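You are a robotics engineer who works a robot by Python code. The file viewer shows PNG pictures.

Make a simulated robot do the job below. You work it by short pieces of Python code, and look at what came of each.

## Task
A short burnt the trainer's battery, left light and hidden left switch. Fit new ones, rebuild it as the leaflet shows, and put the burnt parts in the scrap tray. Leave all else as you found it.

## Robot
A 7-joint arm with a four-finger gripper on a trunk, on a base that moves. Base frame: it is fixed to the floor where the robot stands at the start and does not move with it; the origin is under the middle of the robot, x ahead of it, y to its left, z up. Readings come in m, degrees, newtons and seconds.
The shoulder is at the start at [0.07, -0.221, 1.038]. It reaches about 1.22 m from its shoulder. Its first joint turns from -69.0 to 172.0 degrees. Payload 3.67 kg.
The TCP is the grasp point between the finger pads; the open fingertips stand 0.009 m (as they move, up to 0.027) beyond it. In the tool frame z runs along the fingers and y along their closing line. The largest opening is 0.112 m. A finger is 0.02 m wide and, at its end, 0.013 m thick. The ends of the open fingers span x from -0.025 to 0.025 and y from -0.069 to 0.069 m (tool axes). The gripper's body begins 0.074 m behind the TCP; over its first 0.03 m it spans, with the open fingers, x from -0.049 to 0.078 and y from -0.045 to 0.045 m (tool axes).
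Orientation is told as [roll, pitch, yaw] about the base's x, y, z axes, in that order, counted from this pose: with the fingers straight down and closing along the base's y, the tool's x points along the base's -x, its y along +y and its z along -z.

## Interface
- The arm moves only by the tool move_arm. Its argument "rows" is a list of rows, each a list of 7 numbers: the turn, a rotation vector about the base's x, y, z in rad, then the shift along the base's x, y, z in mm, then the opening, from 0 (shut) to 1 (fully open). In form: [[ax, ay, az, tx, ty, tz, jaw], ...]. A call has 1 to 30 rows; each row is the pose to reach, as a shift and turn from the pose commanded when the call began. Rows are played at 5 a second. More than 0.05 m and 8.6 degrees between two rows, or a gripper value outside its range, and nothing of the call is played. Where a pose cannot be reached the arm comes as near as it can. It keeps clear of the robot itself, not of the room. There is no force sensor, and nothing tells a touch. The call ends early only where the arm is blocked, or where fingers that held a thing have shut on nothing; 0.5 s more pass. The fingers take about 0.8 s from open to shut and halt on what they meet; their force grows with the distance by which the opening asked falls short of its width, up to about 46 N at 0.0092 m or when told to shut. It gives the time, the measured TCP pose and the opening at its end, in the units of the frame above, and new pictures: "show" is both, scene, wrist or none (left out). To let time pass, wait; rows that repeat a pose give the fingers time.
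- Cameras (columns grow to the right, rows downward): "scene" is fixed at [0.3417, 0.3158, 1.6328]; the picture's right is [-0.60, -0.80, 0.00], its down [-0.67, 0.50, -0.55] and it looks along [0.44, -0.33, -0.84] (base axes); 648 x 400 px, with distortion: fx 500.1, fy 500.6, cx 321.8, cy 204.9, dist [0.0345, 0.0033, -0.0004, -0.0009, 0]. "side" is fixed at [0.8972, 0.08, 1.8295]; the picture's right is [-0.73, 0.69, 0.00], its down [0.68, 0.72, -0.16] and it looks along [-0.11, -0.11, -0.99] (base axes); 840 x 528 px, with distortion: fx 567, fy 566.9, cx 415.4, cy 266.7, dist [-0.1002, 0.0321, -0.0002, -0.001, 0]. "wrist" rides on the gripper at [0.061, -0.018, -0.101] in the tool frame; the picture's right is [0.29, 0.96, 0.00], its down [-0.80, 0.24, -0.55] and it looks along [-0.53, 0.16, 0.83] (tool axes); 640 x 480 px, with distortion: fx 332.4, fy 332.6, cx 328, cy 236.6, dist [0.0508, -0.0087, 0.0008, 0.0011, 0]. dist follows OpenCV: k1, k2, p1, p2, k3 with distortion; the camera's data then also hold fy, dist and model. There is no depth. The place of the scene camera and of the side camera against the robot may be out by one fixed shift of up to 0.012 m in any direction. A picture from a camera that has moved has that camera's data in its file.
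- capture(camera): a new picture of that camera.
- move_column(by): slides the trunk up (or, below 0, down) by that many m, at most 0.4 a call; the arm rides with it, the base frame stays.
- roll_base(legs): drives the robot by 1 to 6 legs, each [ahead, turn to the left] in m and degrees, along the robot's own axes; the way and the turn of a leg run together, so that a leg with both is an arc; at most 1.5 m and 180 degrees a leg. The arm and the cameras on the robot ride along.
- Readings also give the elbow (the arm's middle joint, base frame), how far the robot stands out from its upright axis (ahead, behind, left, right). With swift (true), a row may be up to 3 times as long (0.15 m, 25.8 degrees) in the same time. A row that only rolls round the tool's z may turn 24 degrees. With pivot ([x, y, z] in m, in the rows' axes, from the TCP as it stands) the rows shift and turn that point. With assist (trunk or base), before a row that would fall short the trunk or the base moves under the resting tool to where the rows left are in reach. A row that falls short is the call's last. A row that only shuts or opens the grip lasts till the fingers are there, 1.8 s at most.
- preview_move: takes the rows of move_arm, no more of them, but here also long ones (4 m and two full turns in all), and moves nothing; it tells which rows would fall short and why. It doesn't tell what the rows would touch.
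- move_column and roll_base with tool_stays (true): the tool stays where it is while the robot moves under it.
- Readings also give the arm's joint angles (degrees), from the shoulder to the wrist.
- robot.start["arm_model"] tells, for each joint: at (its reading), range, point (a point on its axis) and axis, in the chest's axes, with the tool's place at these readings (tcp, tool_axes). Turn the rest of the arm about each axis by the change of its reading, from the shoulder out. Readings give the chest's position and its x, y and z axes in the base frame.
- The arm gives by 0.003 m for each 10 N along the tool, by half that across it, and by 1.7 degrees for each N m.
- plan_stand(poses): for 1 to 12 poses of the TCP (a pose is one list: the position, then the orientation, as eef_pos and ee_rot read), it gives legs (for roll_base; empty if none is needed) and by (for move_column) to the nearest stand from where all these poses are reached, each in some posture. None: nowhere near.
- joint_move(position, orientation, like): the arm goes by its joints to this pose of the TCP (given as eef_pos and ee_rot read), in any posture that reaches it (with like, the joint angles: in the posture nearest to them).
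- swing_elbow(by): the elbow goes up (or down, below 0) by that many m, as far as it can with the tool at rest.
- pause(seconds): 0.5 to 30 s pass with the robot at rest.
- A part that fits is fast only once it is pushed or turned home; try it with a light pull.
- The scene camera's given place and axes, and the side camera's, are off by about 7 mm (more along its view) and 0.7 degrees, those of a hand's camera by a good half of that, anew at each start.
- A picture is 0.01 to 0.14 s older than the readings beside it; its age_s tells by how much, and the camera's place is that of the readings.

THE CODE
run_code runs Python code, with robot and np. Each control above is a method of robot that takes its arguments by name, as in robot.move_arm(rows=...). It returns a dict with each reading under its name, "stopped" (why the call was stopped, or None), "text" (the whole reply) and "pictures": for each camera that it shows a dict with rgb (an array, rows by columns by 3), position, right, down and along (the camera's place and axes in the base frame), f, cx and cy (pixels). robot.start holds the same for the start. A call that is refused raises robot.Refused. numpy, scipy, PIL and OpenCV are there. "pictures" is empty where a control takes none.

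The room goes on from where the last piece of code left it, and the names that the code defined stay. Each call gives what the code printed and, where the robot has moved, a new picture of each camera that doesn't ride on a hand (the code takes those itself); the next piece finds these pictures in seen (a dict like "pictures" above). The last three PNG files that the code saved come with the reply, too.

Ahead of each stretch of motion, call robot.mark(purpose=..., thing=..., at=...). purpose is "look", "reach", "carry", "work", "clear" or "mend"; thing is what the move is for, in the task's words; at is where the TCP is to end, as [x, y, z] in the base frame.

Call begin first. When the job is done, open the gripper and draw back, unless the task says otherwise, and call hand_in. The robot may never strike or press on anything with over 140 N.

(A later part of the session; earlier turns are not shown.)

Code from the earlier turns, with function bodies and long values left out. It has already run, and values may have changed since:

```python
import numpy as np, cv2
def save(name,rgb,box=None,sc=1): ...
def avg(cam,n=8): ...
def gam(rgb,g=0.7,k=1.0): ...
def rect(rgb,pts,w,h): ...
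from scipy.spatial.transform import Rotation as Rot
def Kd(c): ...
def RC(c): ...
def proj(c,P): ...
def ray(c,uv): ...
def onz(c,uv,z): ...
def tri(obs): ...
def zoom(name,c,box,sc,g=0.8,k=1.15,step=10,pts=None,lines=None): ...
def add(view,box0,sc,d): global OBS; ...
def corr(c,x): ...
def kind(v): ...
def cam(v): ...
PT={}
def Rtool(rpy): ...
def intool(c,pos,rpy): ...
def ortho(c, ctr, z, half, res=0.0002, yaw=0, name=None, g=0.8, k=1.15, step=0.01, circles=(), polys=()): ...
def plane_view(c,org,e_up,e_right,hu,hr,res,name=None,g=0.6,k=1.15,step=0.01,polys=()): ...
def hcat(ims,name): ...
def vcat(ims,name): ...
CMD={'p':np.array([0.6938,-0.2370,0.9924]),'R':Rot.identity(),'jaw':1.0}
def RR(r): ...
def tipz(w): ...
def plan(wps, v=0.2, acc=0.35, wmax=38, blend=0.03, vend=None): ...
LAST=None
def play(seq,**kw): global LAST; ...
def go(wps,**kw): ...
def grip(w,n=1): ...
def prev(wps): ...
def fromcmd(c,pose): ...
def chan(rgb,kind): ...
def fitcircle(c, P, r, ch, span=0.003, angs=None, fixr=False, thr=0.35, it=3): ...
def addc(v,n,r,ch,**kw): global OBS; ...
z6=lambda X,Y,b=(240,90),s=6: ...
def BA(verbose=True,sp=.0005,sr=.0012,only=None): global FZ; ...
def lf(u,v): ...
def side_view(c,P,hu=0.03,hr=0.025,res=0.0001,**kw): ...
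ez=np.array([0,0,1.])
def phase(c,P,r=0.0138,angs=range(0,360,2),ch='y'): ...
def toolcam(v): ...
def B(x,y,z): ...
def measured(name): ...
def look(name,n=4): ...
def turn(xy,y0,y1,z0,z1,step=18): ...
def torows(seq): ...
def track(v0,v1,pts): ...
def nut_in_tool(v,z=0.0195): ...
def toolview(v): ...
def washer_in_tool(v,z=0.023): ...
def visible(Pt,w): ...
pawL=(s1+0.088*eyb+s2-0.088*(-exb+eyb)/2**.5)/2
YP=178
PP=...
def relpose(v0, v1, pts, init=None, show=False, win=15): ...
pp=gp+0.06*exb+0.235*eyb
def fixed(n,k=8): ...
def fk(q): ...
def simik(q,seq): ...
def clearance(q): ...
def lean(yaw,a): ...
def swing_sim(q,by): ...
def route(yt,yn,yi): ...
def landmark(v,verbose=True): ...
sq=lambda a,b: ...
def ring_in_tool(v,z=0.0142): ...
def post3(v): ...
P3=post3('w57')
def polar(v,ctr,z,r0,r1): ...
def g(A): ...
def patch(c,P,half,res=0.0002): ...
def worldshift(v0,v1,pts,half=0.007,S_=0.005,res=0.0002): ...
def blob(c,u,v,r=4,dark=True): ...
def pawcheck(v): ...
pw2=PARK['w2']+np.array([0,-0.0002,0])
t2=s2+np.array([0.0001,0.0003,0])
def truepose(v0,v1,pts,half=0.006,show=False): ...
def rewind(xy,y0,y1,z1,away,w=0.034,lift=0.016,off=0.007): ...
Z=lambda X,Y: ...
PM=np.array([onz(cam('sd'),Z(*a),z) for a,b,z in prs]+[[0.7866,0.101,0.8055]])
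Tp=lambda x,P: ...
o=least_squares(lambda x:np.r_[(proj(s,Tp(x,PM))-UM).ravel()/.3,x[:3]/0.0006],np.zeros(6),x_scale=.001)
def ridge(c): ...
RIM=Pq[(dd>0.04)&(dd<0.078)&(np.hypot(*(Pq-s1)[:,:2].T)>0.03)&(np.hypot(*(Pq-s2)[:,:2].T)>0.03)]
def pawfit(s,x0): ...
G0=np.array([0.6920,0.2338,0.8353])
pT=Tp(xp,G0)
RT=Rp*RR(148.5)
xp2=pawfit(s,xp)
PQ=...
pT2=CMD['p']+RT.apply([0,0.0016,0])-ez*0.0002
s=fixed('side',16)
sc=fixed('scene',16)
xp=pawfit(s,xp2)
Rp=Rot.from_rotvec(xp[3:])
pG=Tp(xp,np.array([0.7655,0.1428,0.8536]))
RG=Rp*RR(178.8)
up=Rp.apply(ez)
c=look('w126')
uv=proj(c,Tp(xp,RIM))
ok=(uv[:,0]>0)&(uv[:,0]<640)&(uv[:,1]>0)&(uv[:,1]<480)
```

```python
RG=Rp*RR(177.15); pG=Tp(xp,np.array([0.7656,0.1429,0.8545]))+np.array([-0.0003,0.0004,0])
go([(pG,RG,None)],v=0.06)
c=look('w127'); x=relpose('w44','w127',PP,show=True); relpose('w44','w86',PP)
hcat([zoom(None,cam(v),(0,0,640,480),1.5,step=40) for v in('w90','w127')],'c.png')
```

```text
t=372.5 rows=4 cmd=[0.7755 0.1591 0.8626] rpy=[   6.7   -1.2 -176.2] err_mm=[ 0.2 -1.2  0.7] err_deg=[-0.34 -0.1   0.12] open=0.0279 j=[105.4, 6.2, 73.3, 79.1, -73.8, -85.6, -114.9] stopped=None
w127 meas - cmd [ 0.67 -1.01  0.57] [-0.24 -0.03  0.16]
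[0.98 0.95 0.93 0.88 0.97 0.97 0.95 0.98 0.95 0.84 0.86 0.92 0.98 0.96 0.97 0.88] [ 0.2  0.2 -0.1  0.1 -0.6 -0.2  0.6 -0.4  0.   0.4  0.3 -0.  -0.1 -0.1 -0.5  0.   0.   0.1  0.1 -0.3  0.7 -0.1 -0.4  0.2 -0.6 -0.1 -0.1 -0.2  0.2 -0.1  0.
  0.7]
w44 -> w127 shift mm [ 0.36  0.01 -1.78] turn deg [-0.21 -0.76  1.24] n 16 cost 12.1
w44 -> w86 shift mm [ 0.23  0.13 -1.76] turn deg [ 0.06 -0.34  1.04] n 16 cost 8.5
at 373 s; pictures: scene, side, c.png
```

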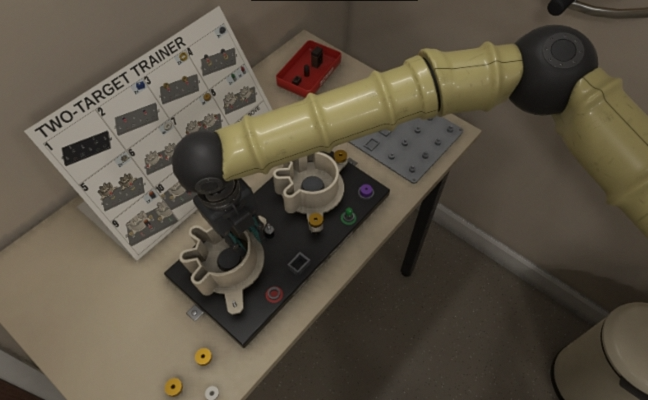

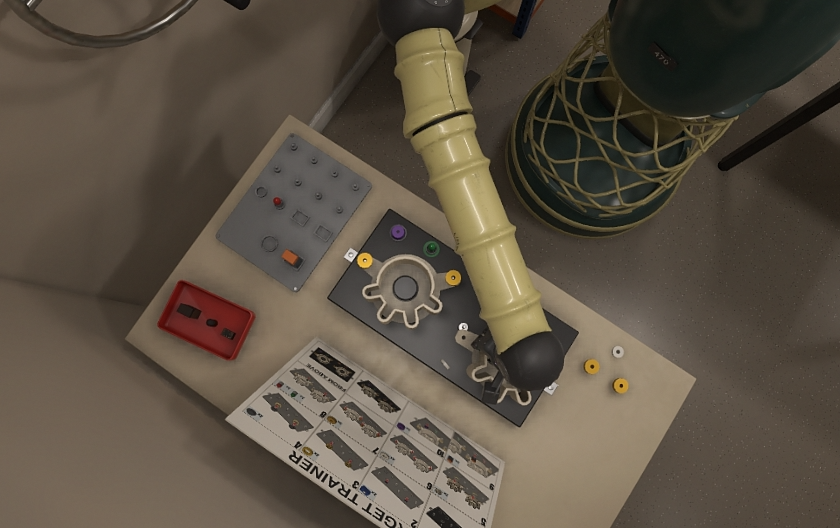

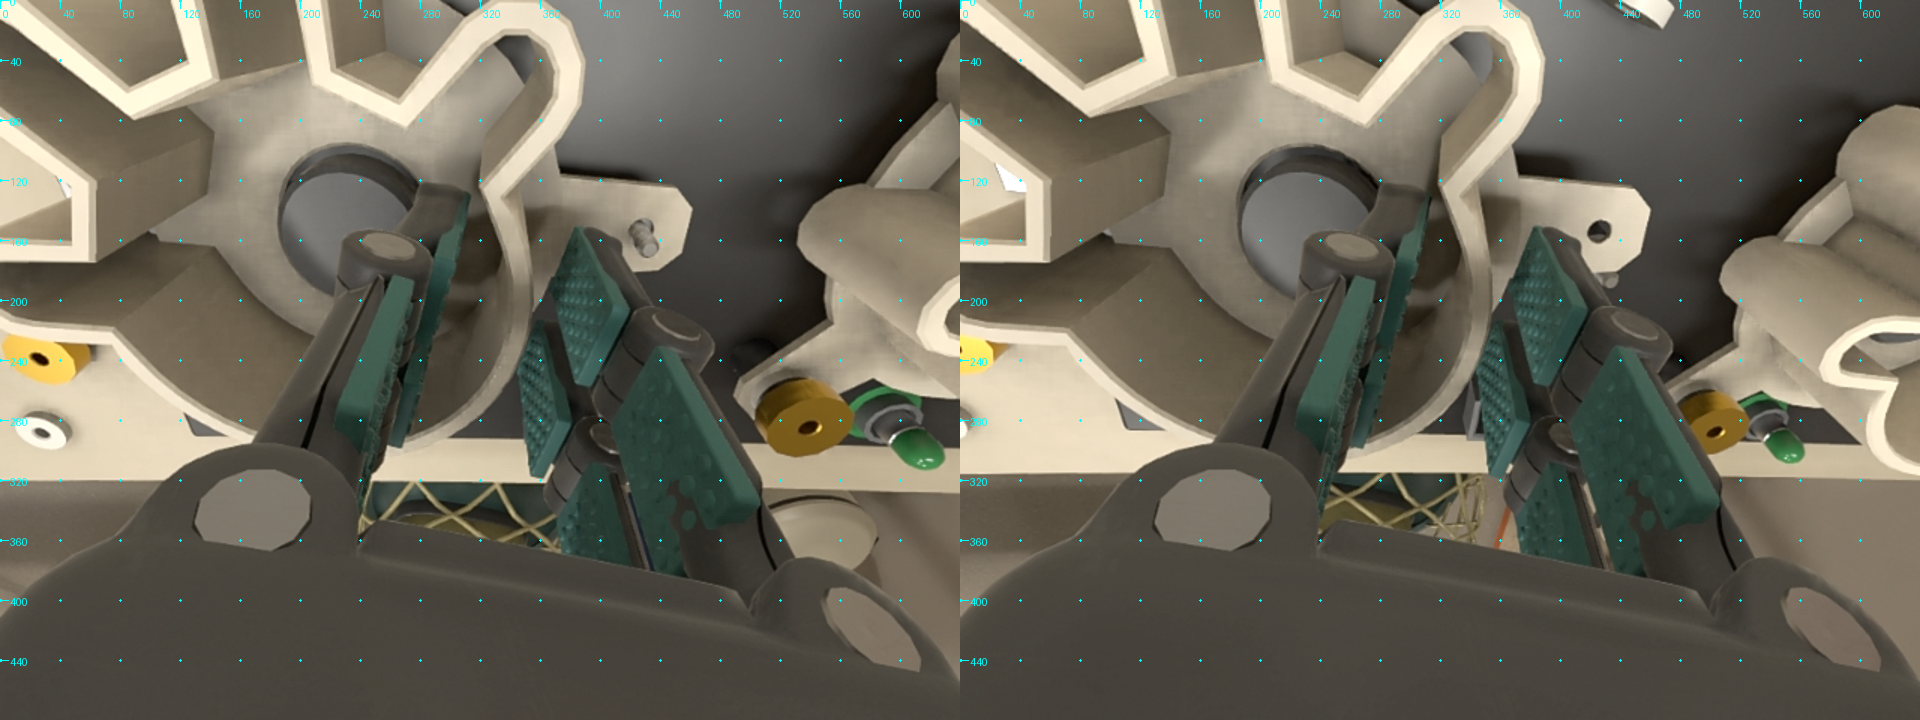

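```python
grip(0.003)
go([(pG+ez*0.026,None,None)],v=0.028)
c=look('w128'); x=relpose('w44','w128',PP)
s=fixed('side'); sc=fixed('scene')
hcat([zoom(None,c,(100,40,500,300),2.5,step=40),zoom(None,sc,(170,195,290,325),6,step=10)],'c.png')
```

```text
t=373.3 rows=1 cmd=[0.7755 0.1591 0.8626] rpy=[   6.7   -1.2 -176.2] err_mm=[ 0.  -1.   0.3] err_deg=[-0.25  0.01  0.22] open=0.0127 j=[105.4, 6.2, 73.3, 79.1, -73.7, -85.5, -115.0] stopped=None
t=375.0 rows=6 cmd=[0.7755 0.1591 0.8886] rpy=[   6.7   -1.2 -176.2] err_mm=[ 0.3 -0.8 -0.5] err_deg=[-0.06  0.12  0.12] open=0.0127 j=[107.0, 6.4, 73.8, 78.9, -72.1, -86.4, -115.5] stopped=None
w128 meas - cmd [ 0.21 -0.64 -0.16] [-0.    0.06  0.05]
w44 -> w128 shift mm [-0.09  0.31 -1.63] turn deg [-0.23 -0.65  1.21] n 16 cost 11.0
at 375 s; pictures: scene, side, c.png
```

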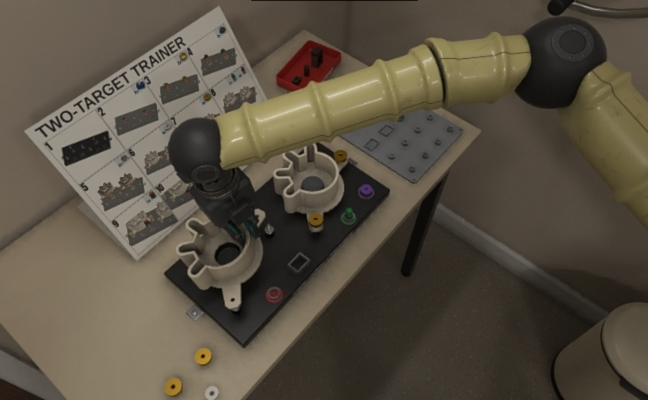

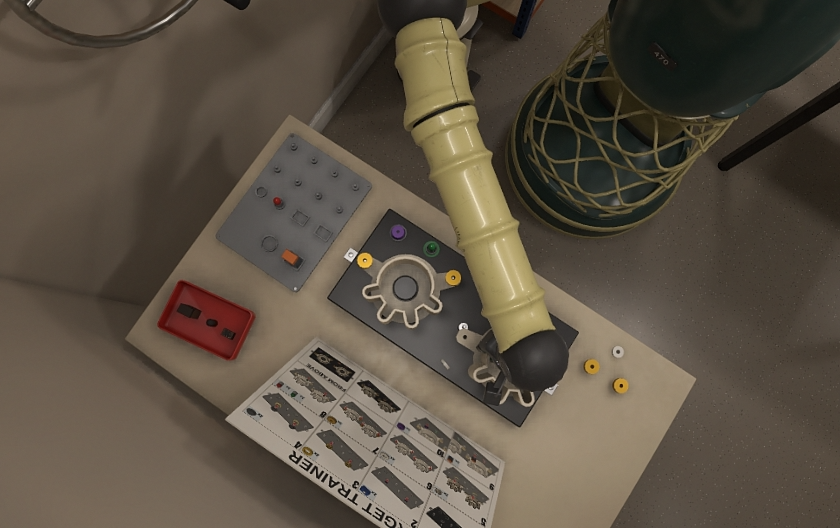

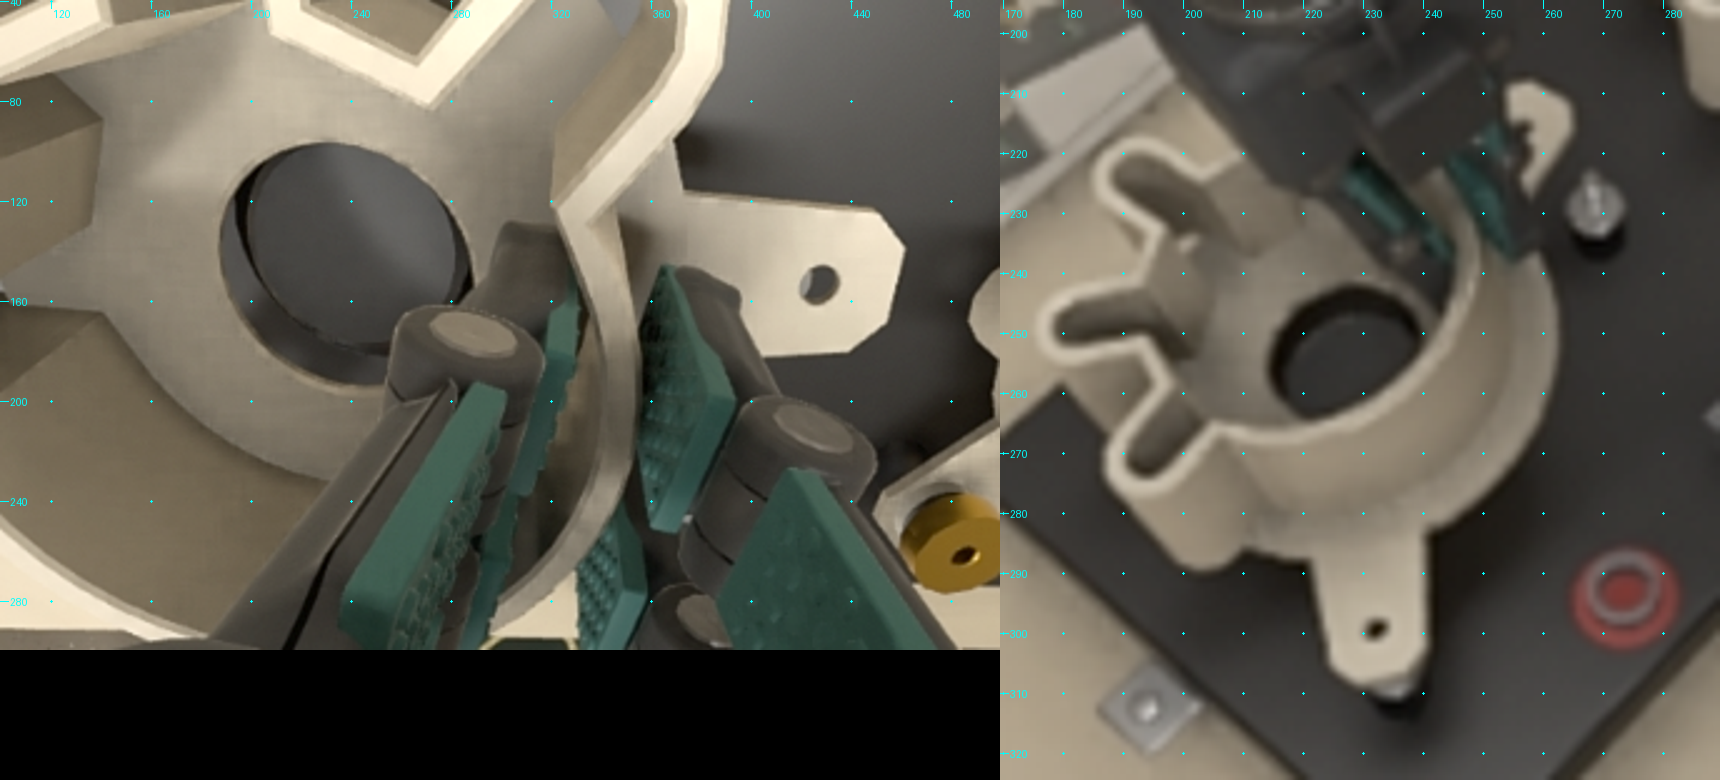

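```python
robot.mark(purpose='mend',thing='park the left target (paw)',at=[0.771,0.3851,0.8105])
go([(np.array([pG[0],pG[1],0.915]),None,None),(pp+np.array([0,-0.06,0.912]),YP,None),(pp+ez*0.90,None,None),(pp+ez*0.8108,None,None)],v=0.17,acc=0.22,blend=0.025)
grip(0.028); c=look('w129'); relpose('w44','w129',PP)
s=fixed('side',16); sc=fixed('scene',16); SCAP,SCCAP=s,sc
hcat([zoom(None,s,(430,310,560,400),8,step=10,g=0.6),zoom(None,sc,(200,220,290,310),8,step=10,g=0.5)],'c.png')
```

```text
t=378.2 rows=14 cmd=[0.771  0.3851 0.8108] rpy=[  0.   0. 178.] err_mm=[ 0.1 -1.3  0.8] err_deg=[-0.  -0.1 -0. ] open=0.0127 j=[98.4, -16.4, 74.4, 53.4, -72.7, -80.7, -110.8] stopped=None
t=378.8 rows=1 cmd=[0.771  0.3851 0.8108] rpy=[  0.   0. 178.] err_mm=[ 0.5 -1.4  0.5] err_deg=[-0.1 -0.1 -0.1] open=0.0284 j=[98.4, -16.5, 74.4, 53.3, -72.7, -80.7, -110.8] stopped=None
w129 meas - cmd [ 0.67 -0.65 -0.11] [-0.09 -0.04 -0.07]
w44 -> w129 shift mm [ 0.23  0.24 -1.6 ] turn deg [-0.16 -0.33  1.42] n 16 cost 59.2
at 379 s; pictures: scene, side, c.png
```

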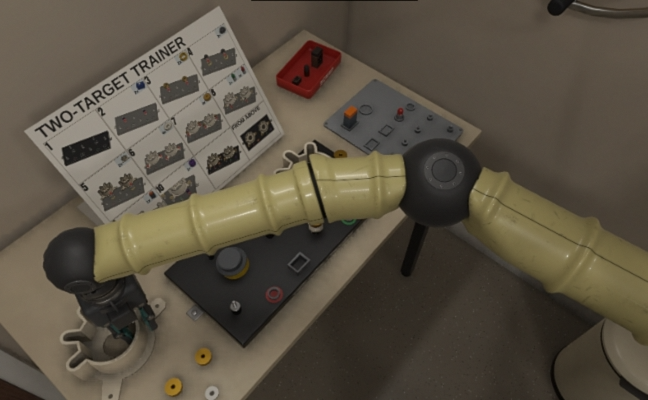

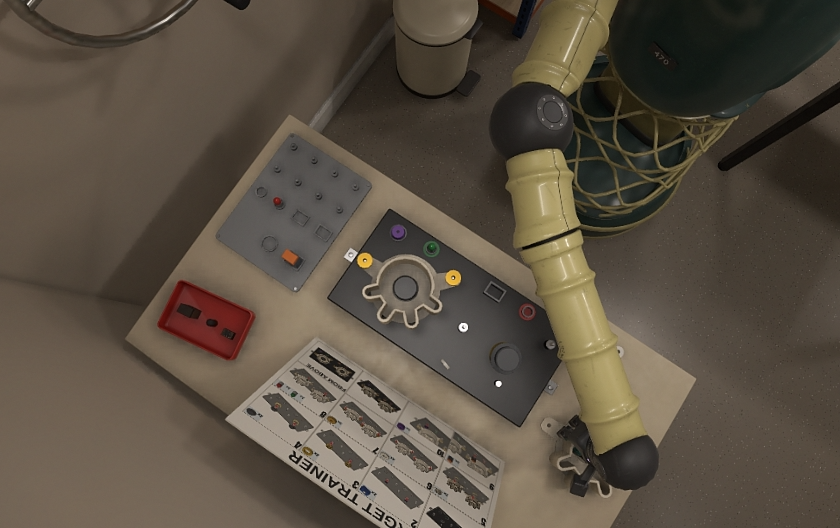

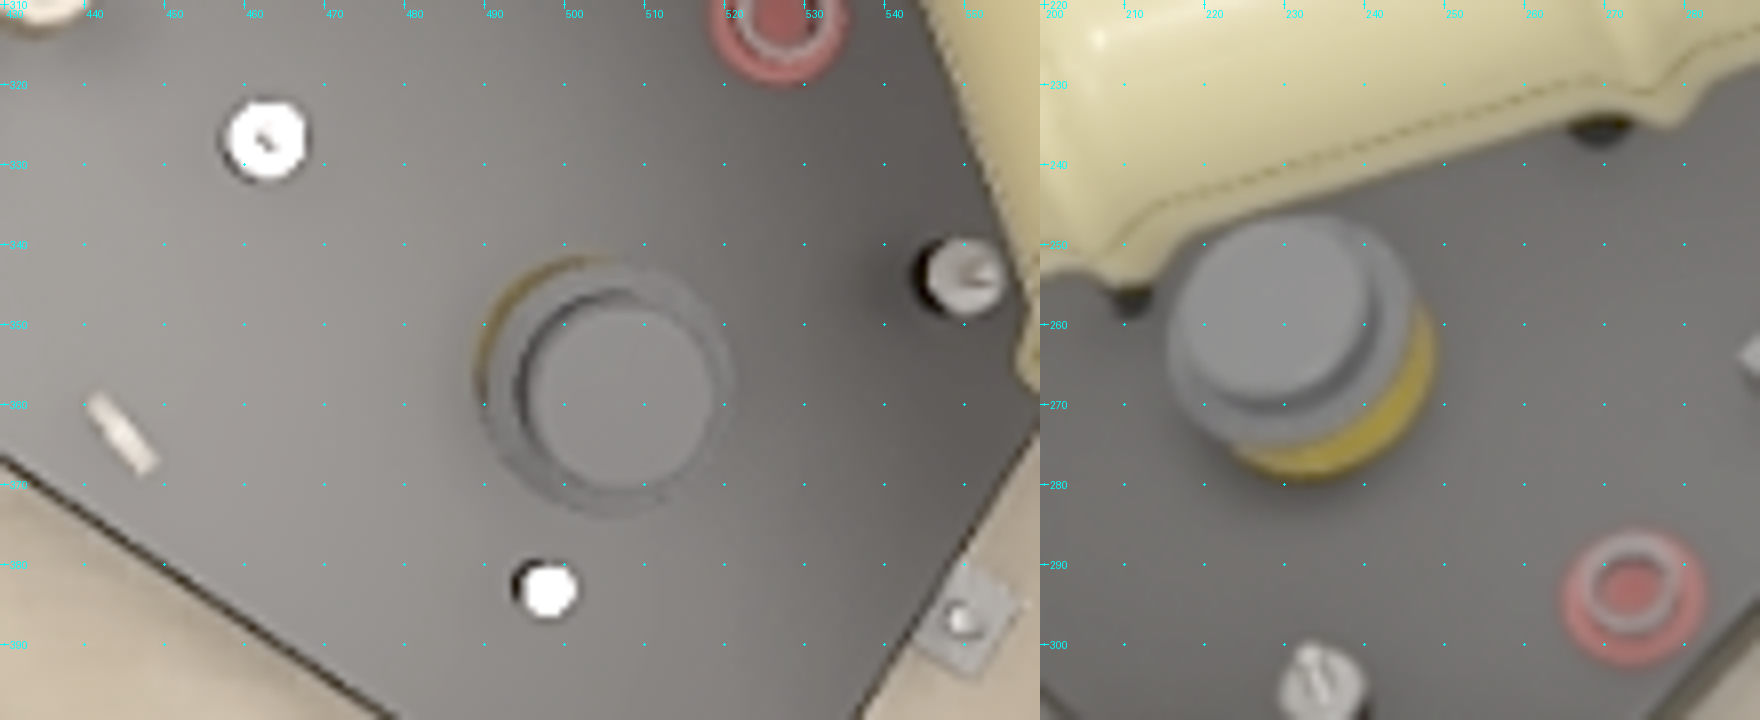

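```python
def circ(P,r,R=None):
    a=np.radians(np.arange(0,361,10)); Q=np.c_[r*np.cos(a),r*np.sin(a),0*a]; return np.array(P)+(Q if R is None else R.apply(Q))
Ls=[circ(pawL+ez*0.7812,0.027),circ(pawL+ez*0.7992,0.027)]
hcat([zoom(None,s,(478,332,528,382),16,step=10,g=0.6,lines=[proj(s,L) for L in Ls]),zoom(None,sc,(208,238,258,288),16,step=10,g=0.5,lines=[proj(sc,L) for L in Ls])],'a.png')
hcat([zoom(None,cam(v),(220,60,460,280),2.6,step=20) for v in('w55','w60','w74')],'b.png')
hcat([zoom(None,cam(v),(220,60,460,280),2.6,step=20) for v in('w58','w63','w78')],'c.png')
```

```text
at 379 s; pictures: a.png, b.png, c.png
```

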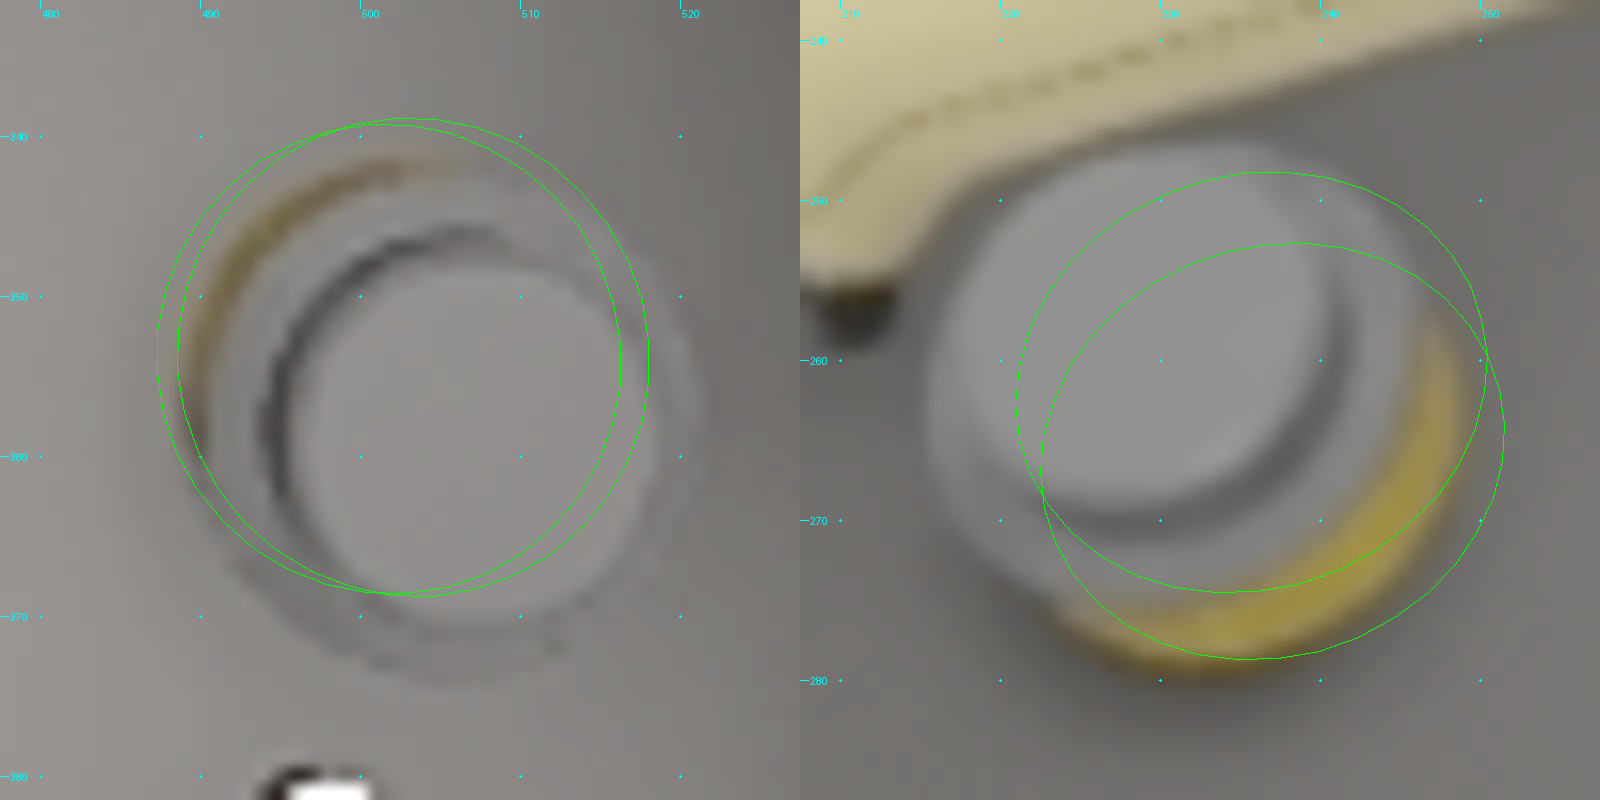

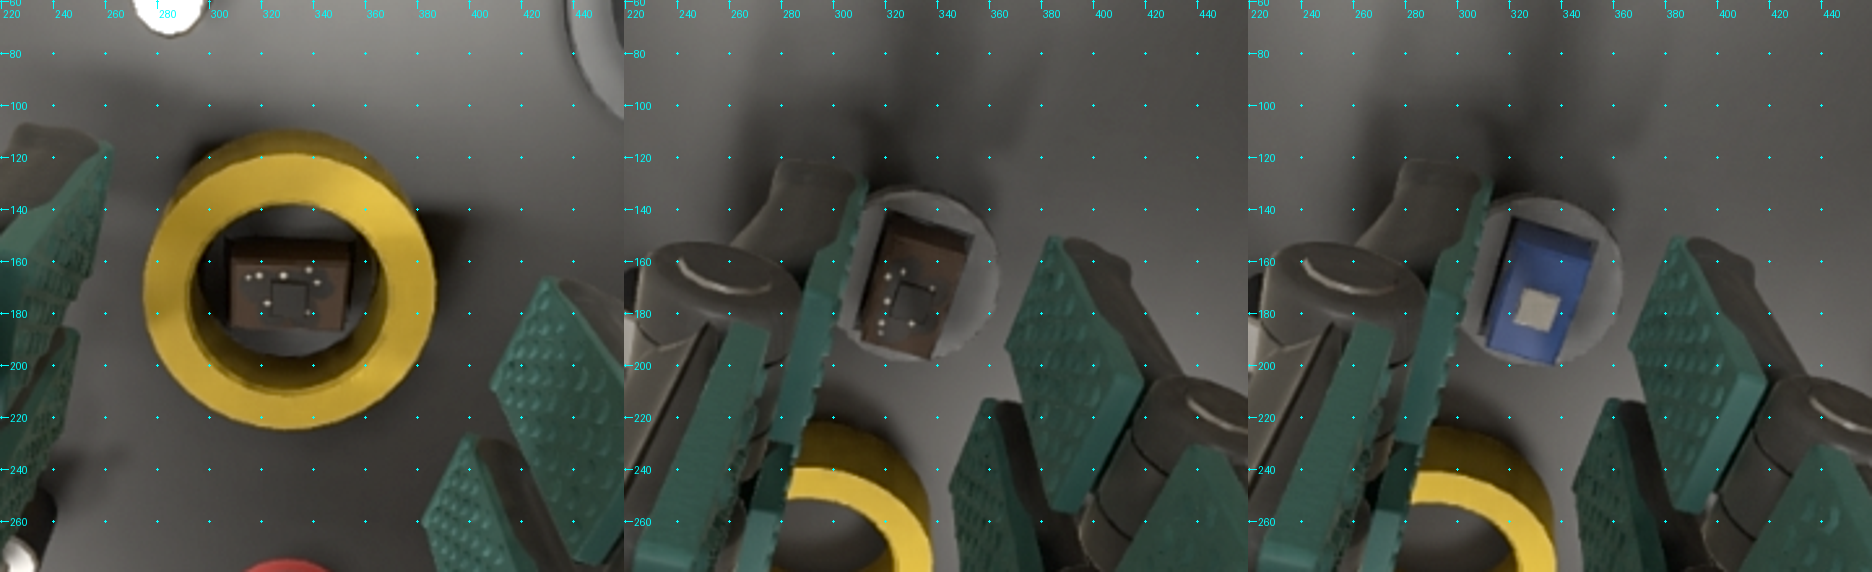

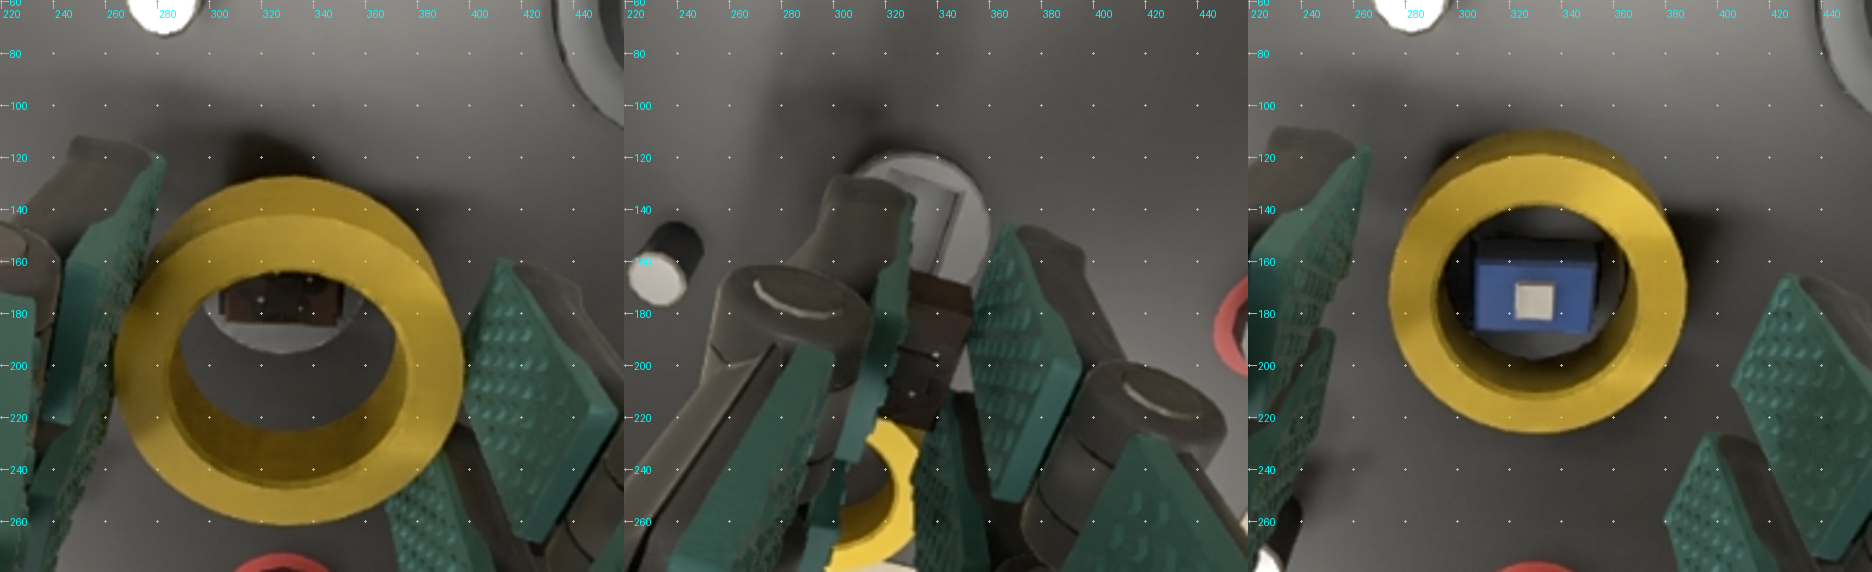

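```python
Pc,res=tri([(s,np.array([506.9,359.2])),(sc,np.array([228.9,258.0]))]); print(Pc,res)
Rc=Rot.from_rotvec(np.radians([-6.9,1.6,0])); upc=Rc.apply(ez); pC=Pc+upc*(0.8312-0.8135); print(pC)
robot.mark(purpose='mend',thing='reseat the grey cap and yellow ring',at=[float(a) for a in pC])
go([(pp+ez*0.868,None,None),(pC+upc*0.045+np.array([0,0.03,0]),Rc*RR(178),0.056),(pC+upc*0.042,None,None),(pC+upc*0.022,None,None)],v=0.18,acc=0.3,blend=0.02)
c=look('w130')
mk=lambda Pc,Rc:[circ(Pc,0.0195,Rc),circ(Pc+Rc.apply([0,0,-0.0115]),0.029,Rc),circ(Pc+Rc.apply([0,0,-0.0323]),0.027,Rc)]
hcat([zoom(None,cam('w49'),(240,70,430,250),5,step=20,g=0.6,lines=[proj(cam('w49'),L) for L in mk(PT['capL'],Rot.identity())]),zoom(None,c,(240,70,430,250),5,step=20,g=0.6,lines=[proj(c,L) for L in mk(Pc,Rc)])],'a.png')
zoom('b.png',c,(0,0,640,480),2,step=40)
```

```text
[0.7709 0.1964 0.8163] [array([-0. , -0.1]), array([-0.1,  0. ])]
[0.7714 0.1985 0.8339]
t=381.4 rows=11 cmd=[0.772  0.2011 0.8557] rpy=[  7.   -1.4 177.9] err_mm=[-0.9 -1.6  0.7] err_deg=[ 0.15 -0.06  0.08] open=0.0558 j=[104.8, 1.8, 73.0, 75.0, -72.1, -85.3, -108.9] stopped=None
w130 meas - cmd [-0.52 -0.41  0.4 ] [ 0.07 -0.04  0.11]
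at 381 s; pictures: scene, side, a.png, b.png
```

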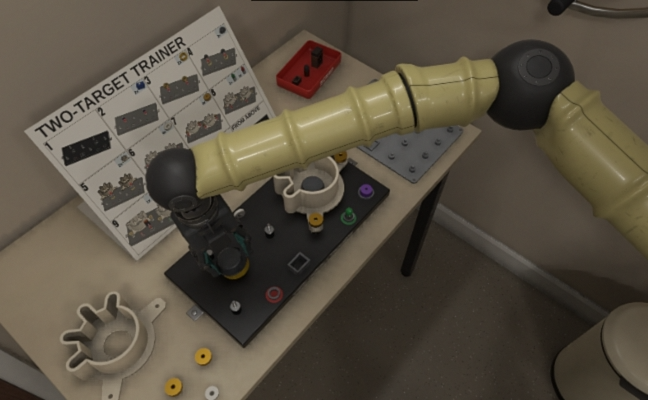

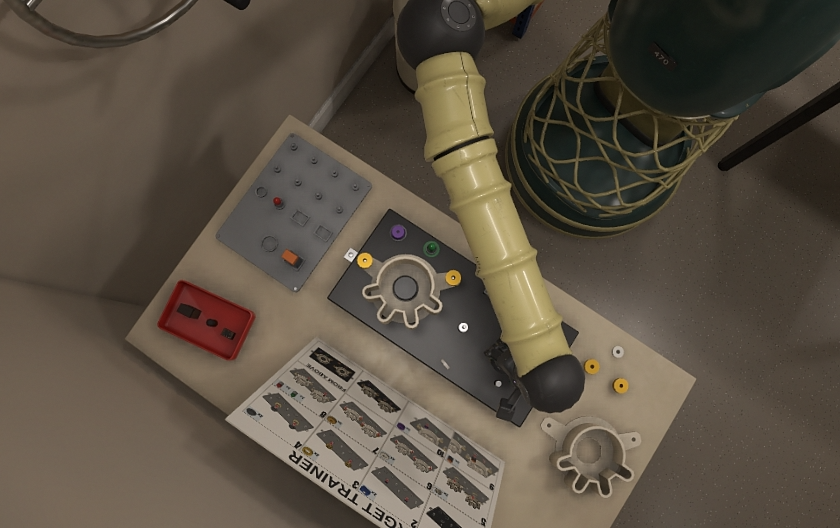

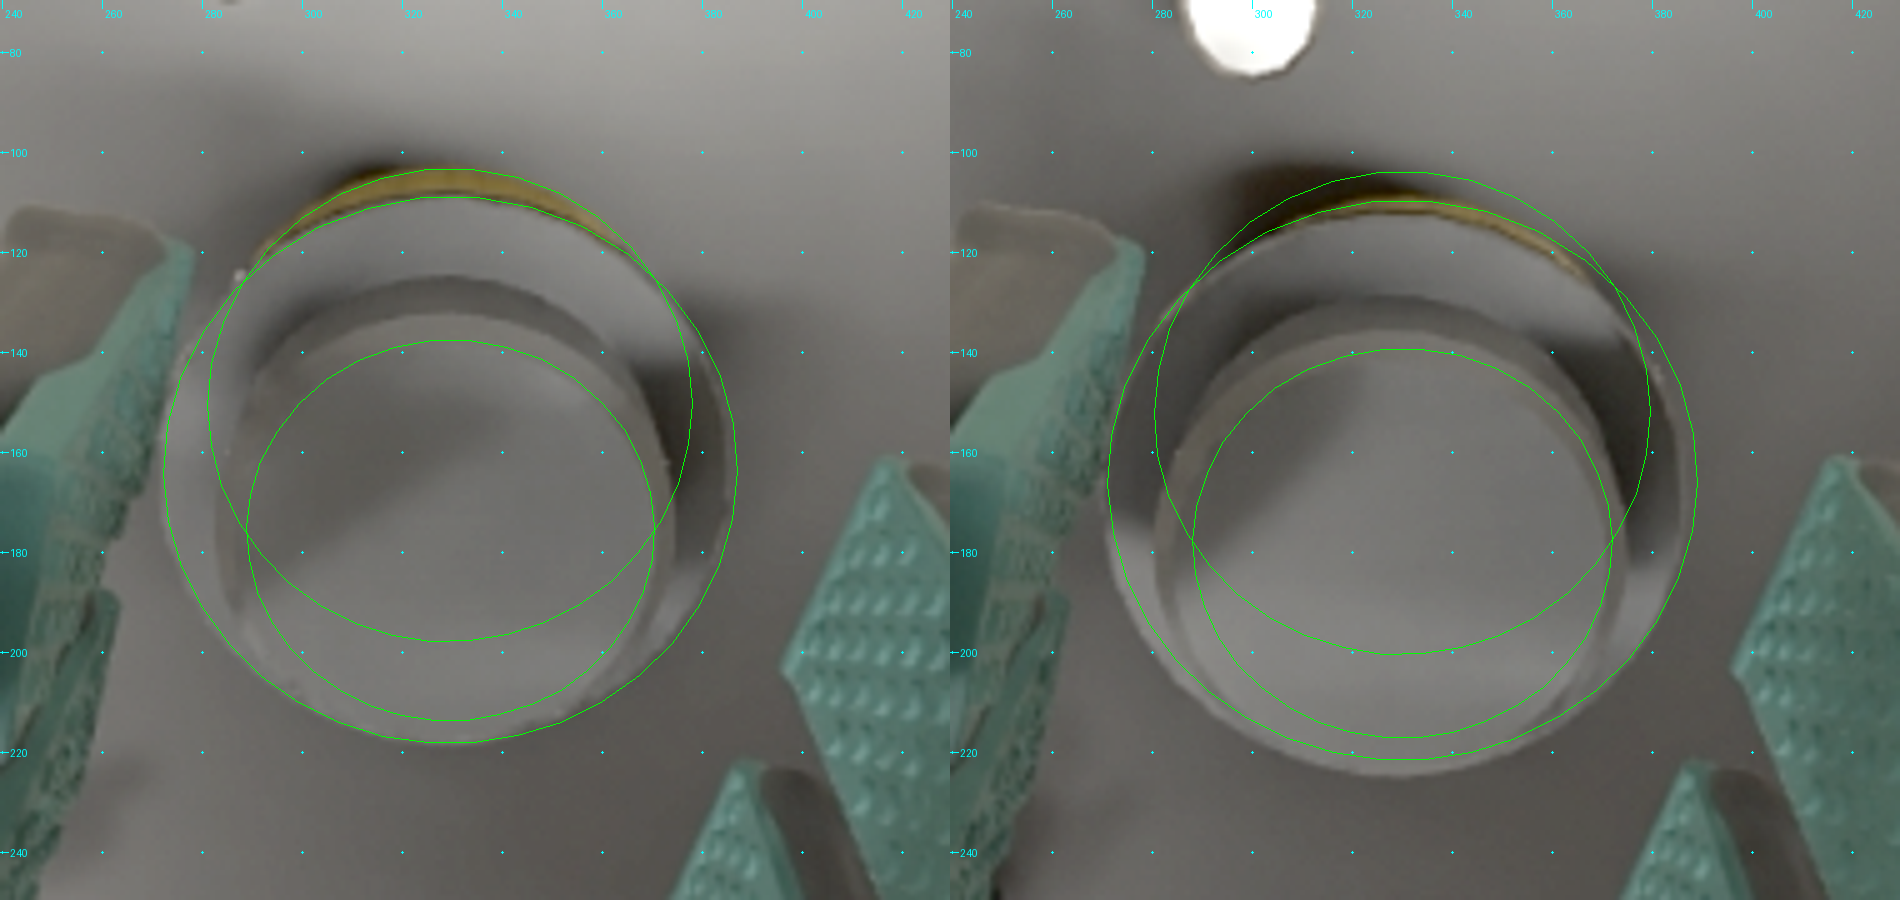

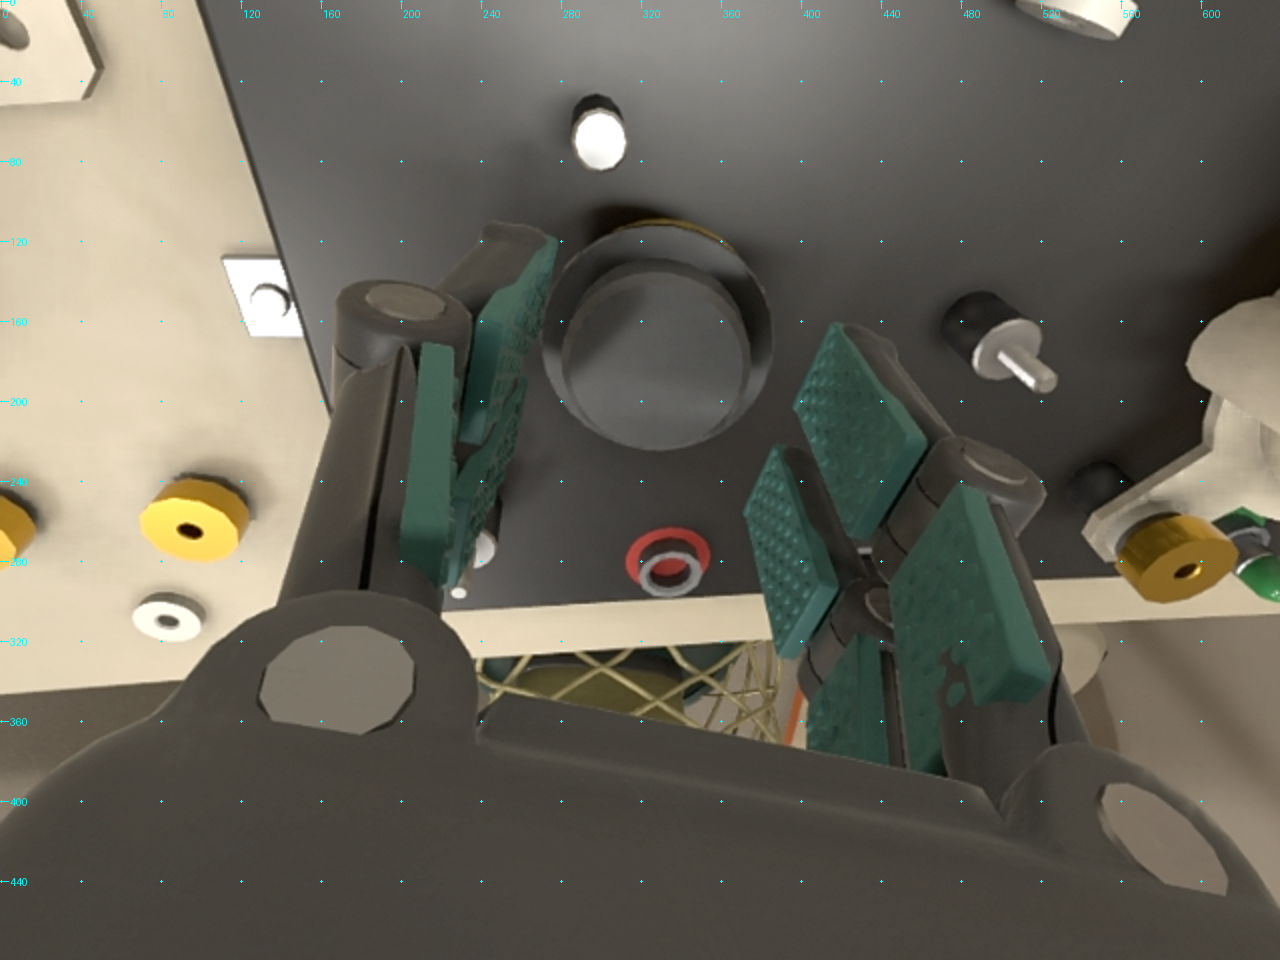

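```python
print(np.round((post3('w130')-P3)*1000,2),np.round(landmark('w130',False)*1000,2))
pC2=pC+np.array([-0.0008,0.0004,-0.0002])
go([(pC2,None,0.052)],v=0.05)
c=look('w131')
grip(0.039); c=look('w132')
hcat([zoom(None,cam(v),(250,100,420,270),3.7,step=20,g=0.6) for v in('w51','w131','w132')],'a.png')
assert 0.0415<LAST['opening']<0.0445
Rc2=Rot.from_rotvec(Rc.as_rotvec()*0.8); fl=pC2-upc*0.032+np.array([-0.0022,-0.007,-0.0016])
go([(fl+Rc2.apply(ez)*0.032,Rc2*RR(178),None)],v=0.01)
c=look('w133'); s=fixed('side',16); sc=fixed('scene',16)
hcat([zoom(None,c,(250,100,420,270),4.7,step=20,g=0.6,lines=[proj(c,L) for L in Ls]),zoom(None,sc,(208,238,258,288),16,step=10,g=0.5,lines=[proj(sc,L) for L in Ls])],'b.png')
```

```text
[-0.93  1.28  0.  ] [-0.51  1.01  0.  ]
t=382.4 rows=3 cmd=[0.7706 0.1989 0.8337] rpy=[  7.   -1.4 177.9] err_mm=[ 1.3 -0.7 -0.1] err_deg=[ 0.15 -0.06  0.08] open=0.0524 j=[103.5, 2.0, 72.3, 75.6, -73.2, -84.2, -108.4] stopped=None
w131 meas - cmd [ 0.93 -0.73 -0.19] [0.09 0.02 0.06]
t=383.1 rows=1 cmd=[0.7706 0.1989 0.8337] rpy=[  7.   -1.4 177.9] err_mm=[ 0.8 -0.6  0.4] err_deg=[-0.05 -0.05  0.08] open=0.0434 j=[103.5, 2.0, 72.3, 75.6, -73.2, -84.2, -108.4] stopped=None
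w132 meas - cmd [ 0.43 -0.7   0.33] [-0.    0.02  0.06]
t=384.4 rows=5 cmd=[0.7682 0.1911 0.8322] rpy=[  5.6  -1.1 177.9] err_mm=[ 0.1 -1.9  1.4] err_deg=[ 0.25 -0.29  0.05] open=0.0434 j=[103.7, 3.6, 72.4, 77.7, -73.5, -82.4, -107.8] stopped=None
w133 meas - cmd [-0.13 -1.42  1.22] [ 0.13 -0.15  0.08]
at 385 s; pictures: scene, side, a.png, b.png
```

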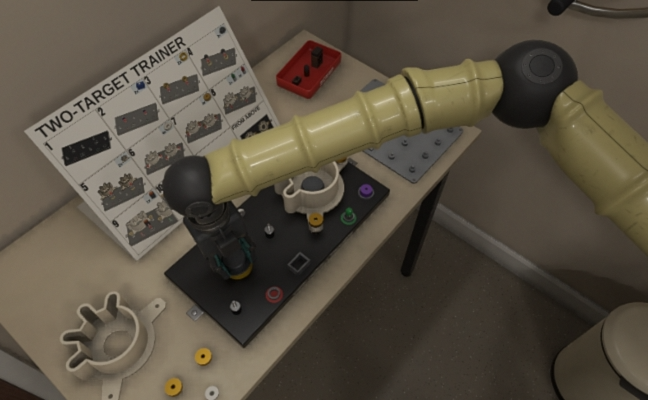

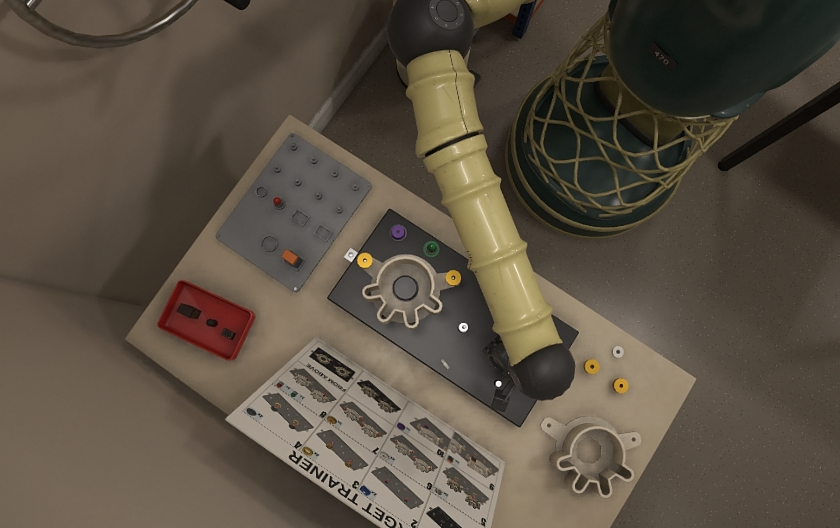

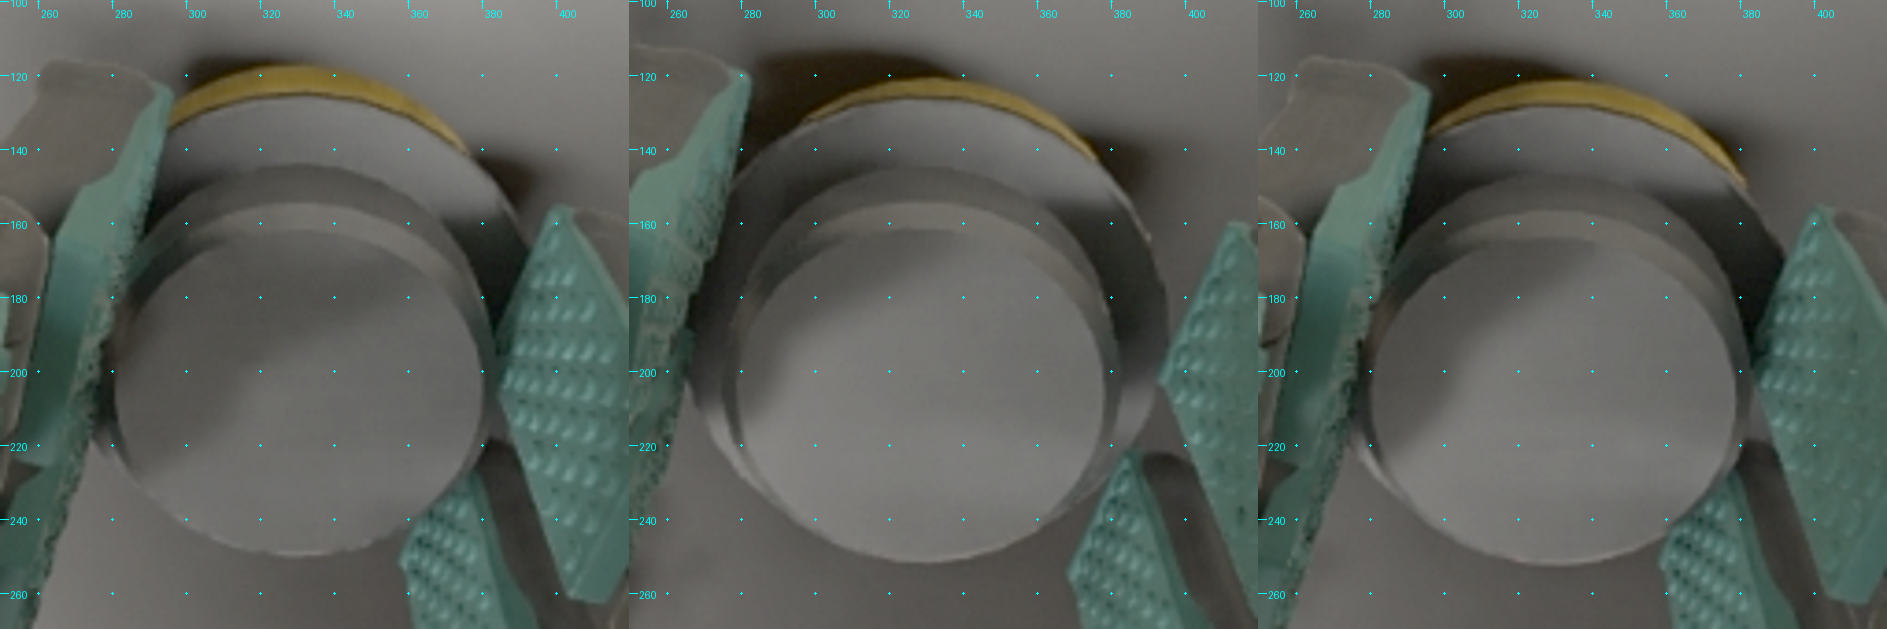

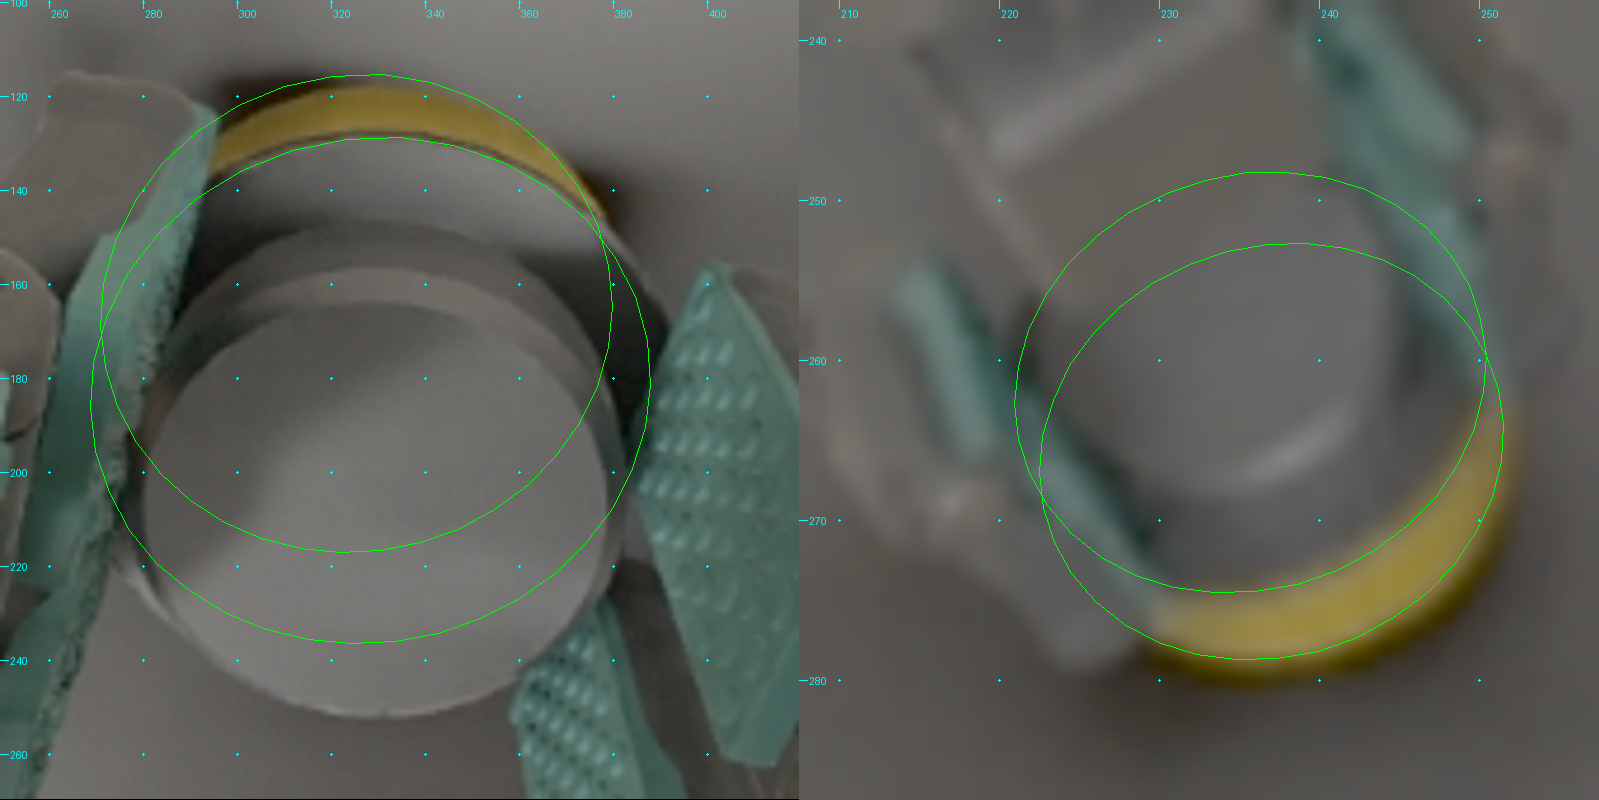

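```python
robot.mark(purpose='mend',thing='check the yellow ring and new switch under the cap',at=[0.733,0.179,0.86])
p0=CMD['p'].copy()
go([(np.array([p0[0],p0[1],0.853]),None,None),((0.733,0.179,0.862),178,None)],v=0.08,acc=0.2,blend=0.008)
c=look('w134'); print(np.round((post3('w134')-P3)*1000,2),np.round((post3('w78')-P3)*1000,2))
hcat([ortho(cam(v),pawL+(post3(v)-P3),0.7947,0.04,0.0001,g=0.6,circles=[(0,0,0.027)]) for v in('w78','w134')],'a.png')
zoom('b.png',c,(150,0,520,300),3,step=20)
```

```text
t=386.0 rows=6 cmd=[0.733 0.179 0.862] rpy=[  0.   0. 178.] err_mm=[0.8 0.5 0.2] err_deg=[-0.1  0.   0.1] open=0.0434 j=[105.8, 8.8, 74.6, 87.0, -73.4, -78.5, -103.7] stopped=None
w134 meas - cmd [0.4  0.16 0.31] [-0.03  0.02  0.16]
[-0.48  2.8   0.  ] [-0.2   0.11  0.  ]
at 386 s; pictures: scene, side, a.png, b.png
```

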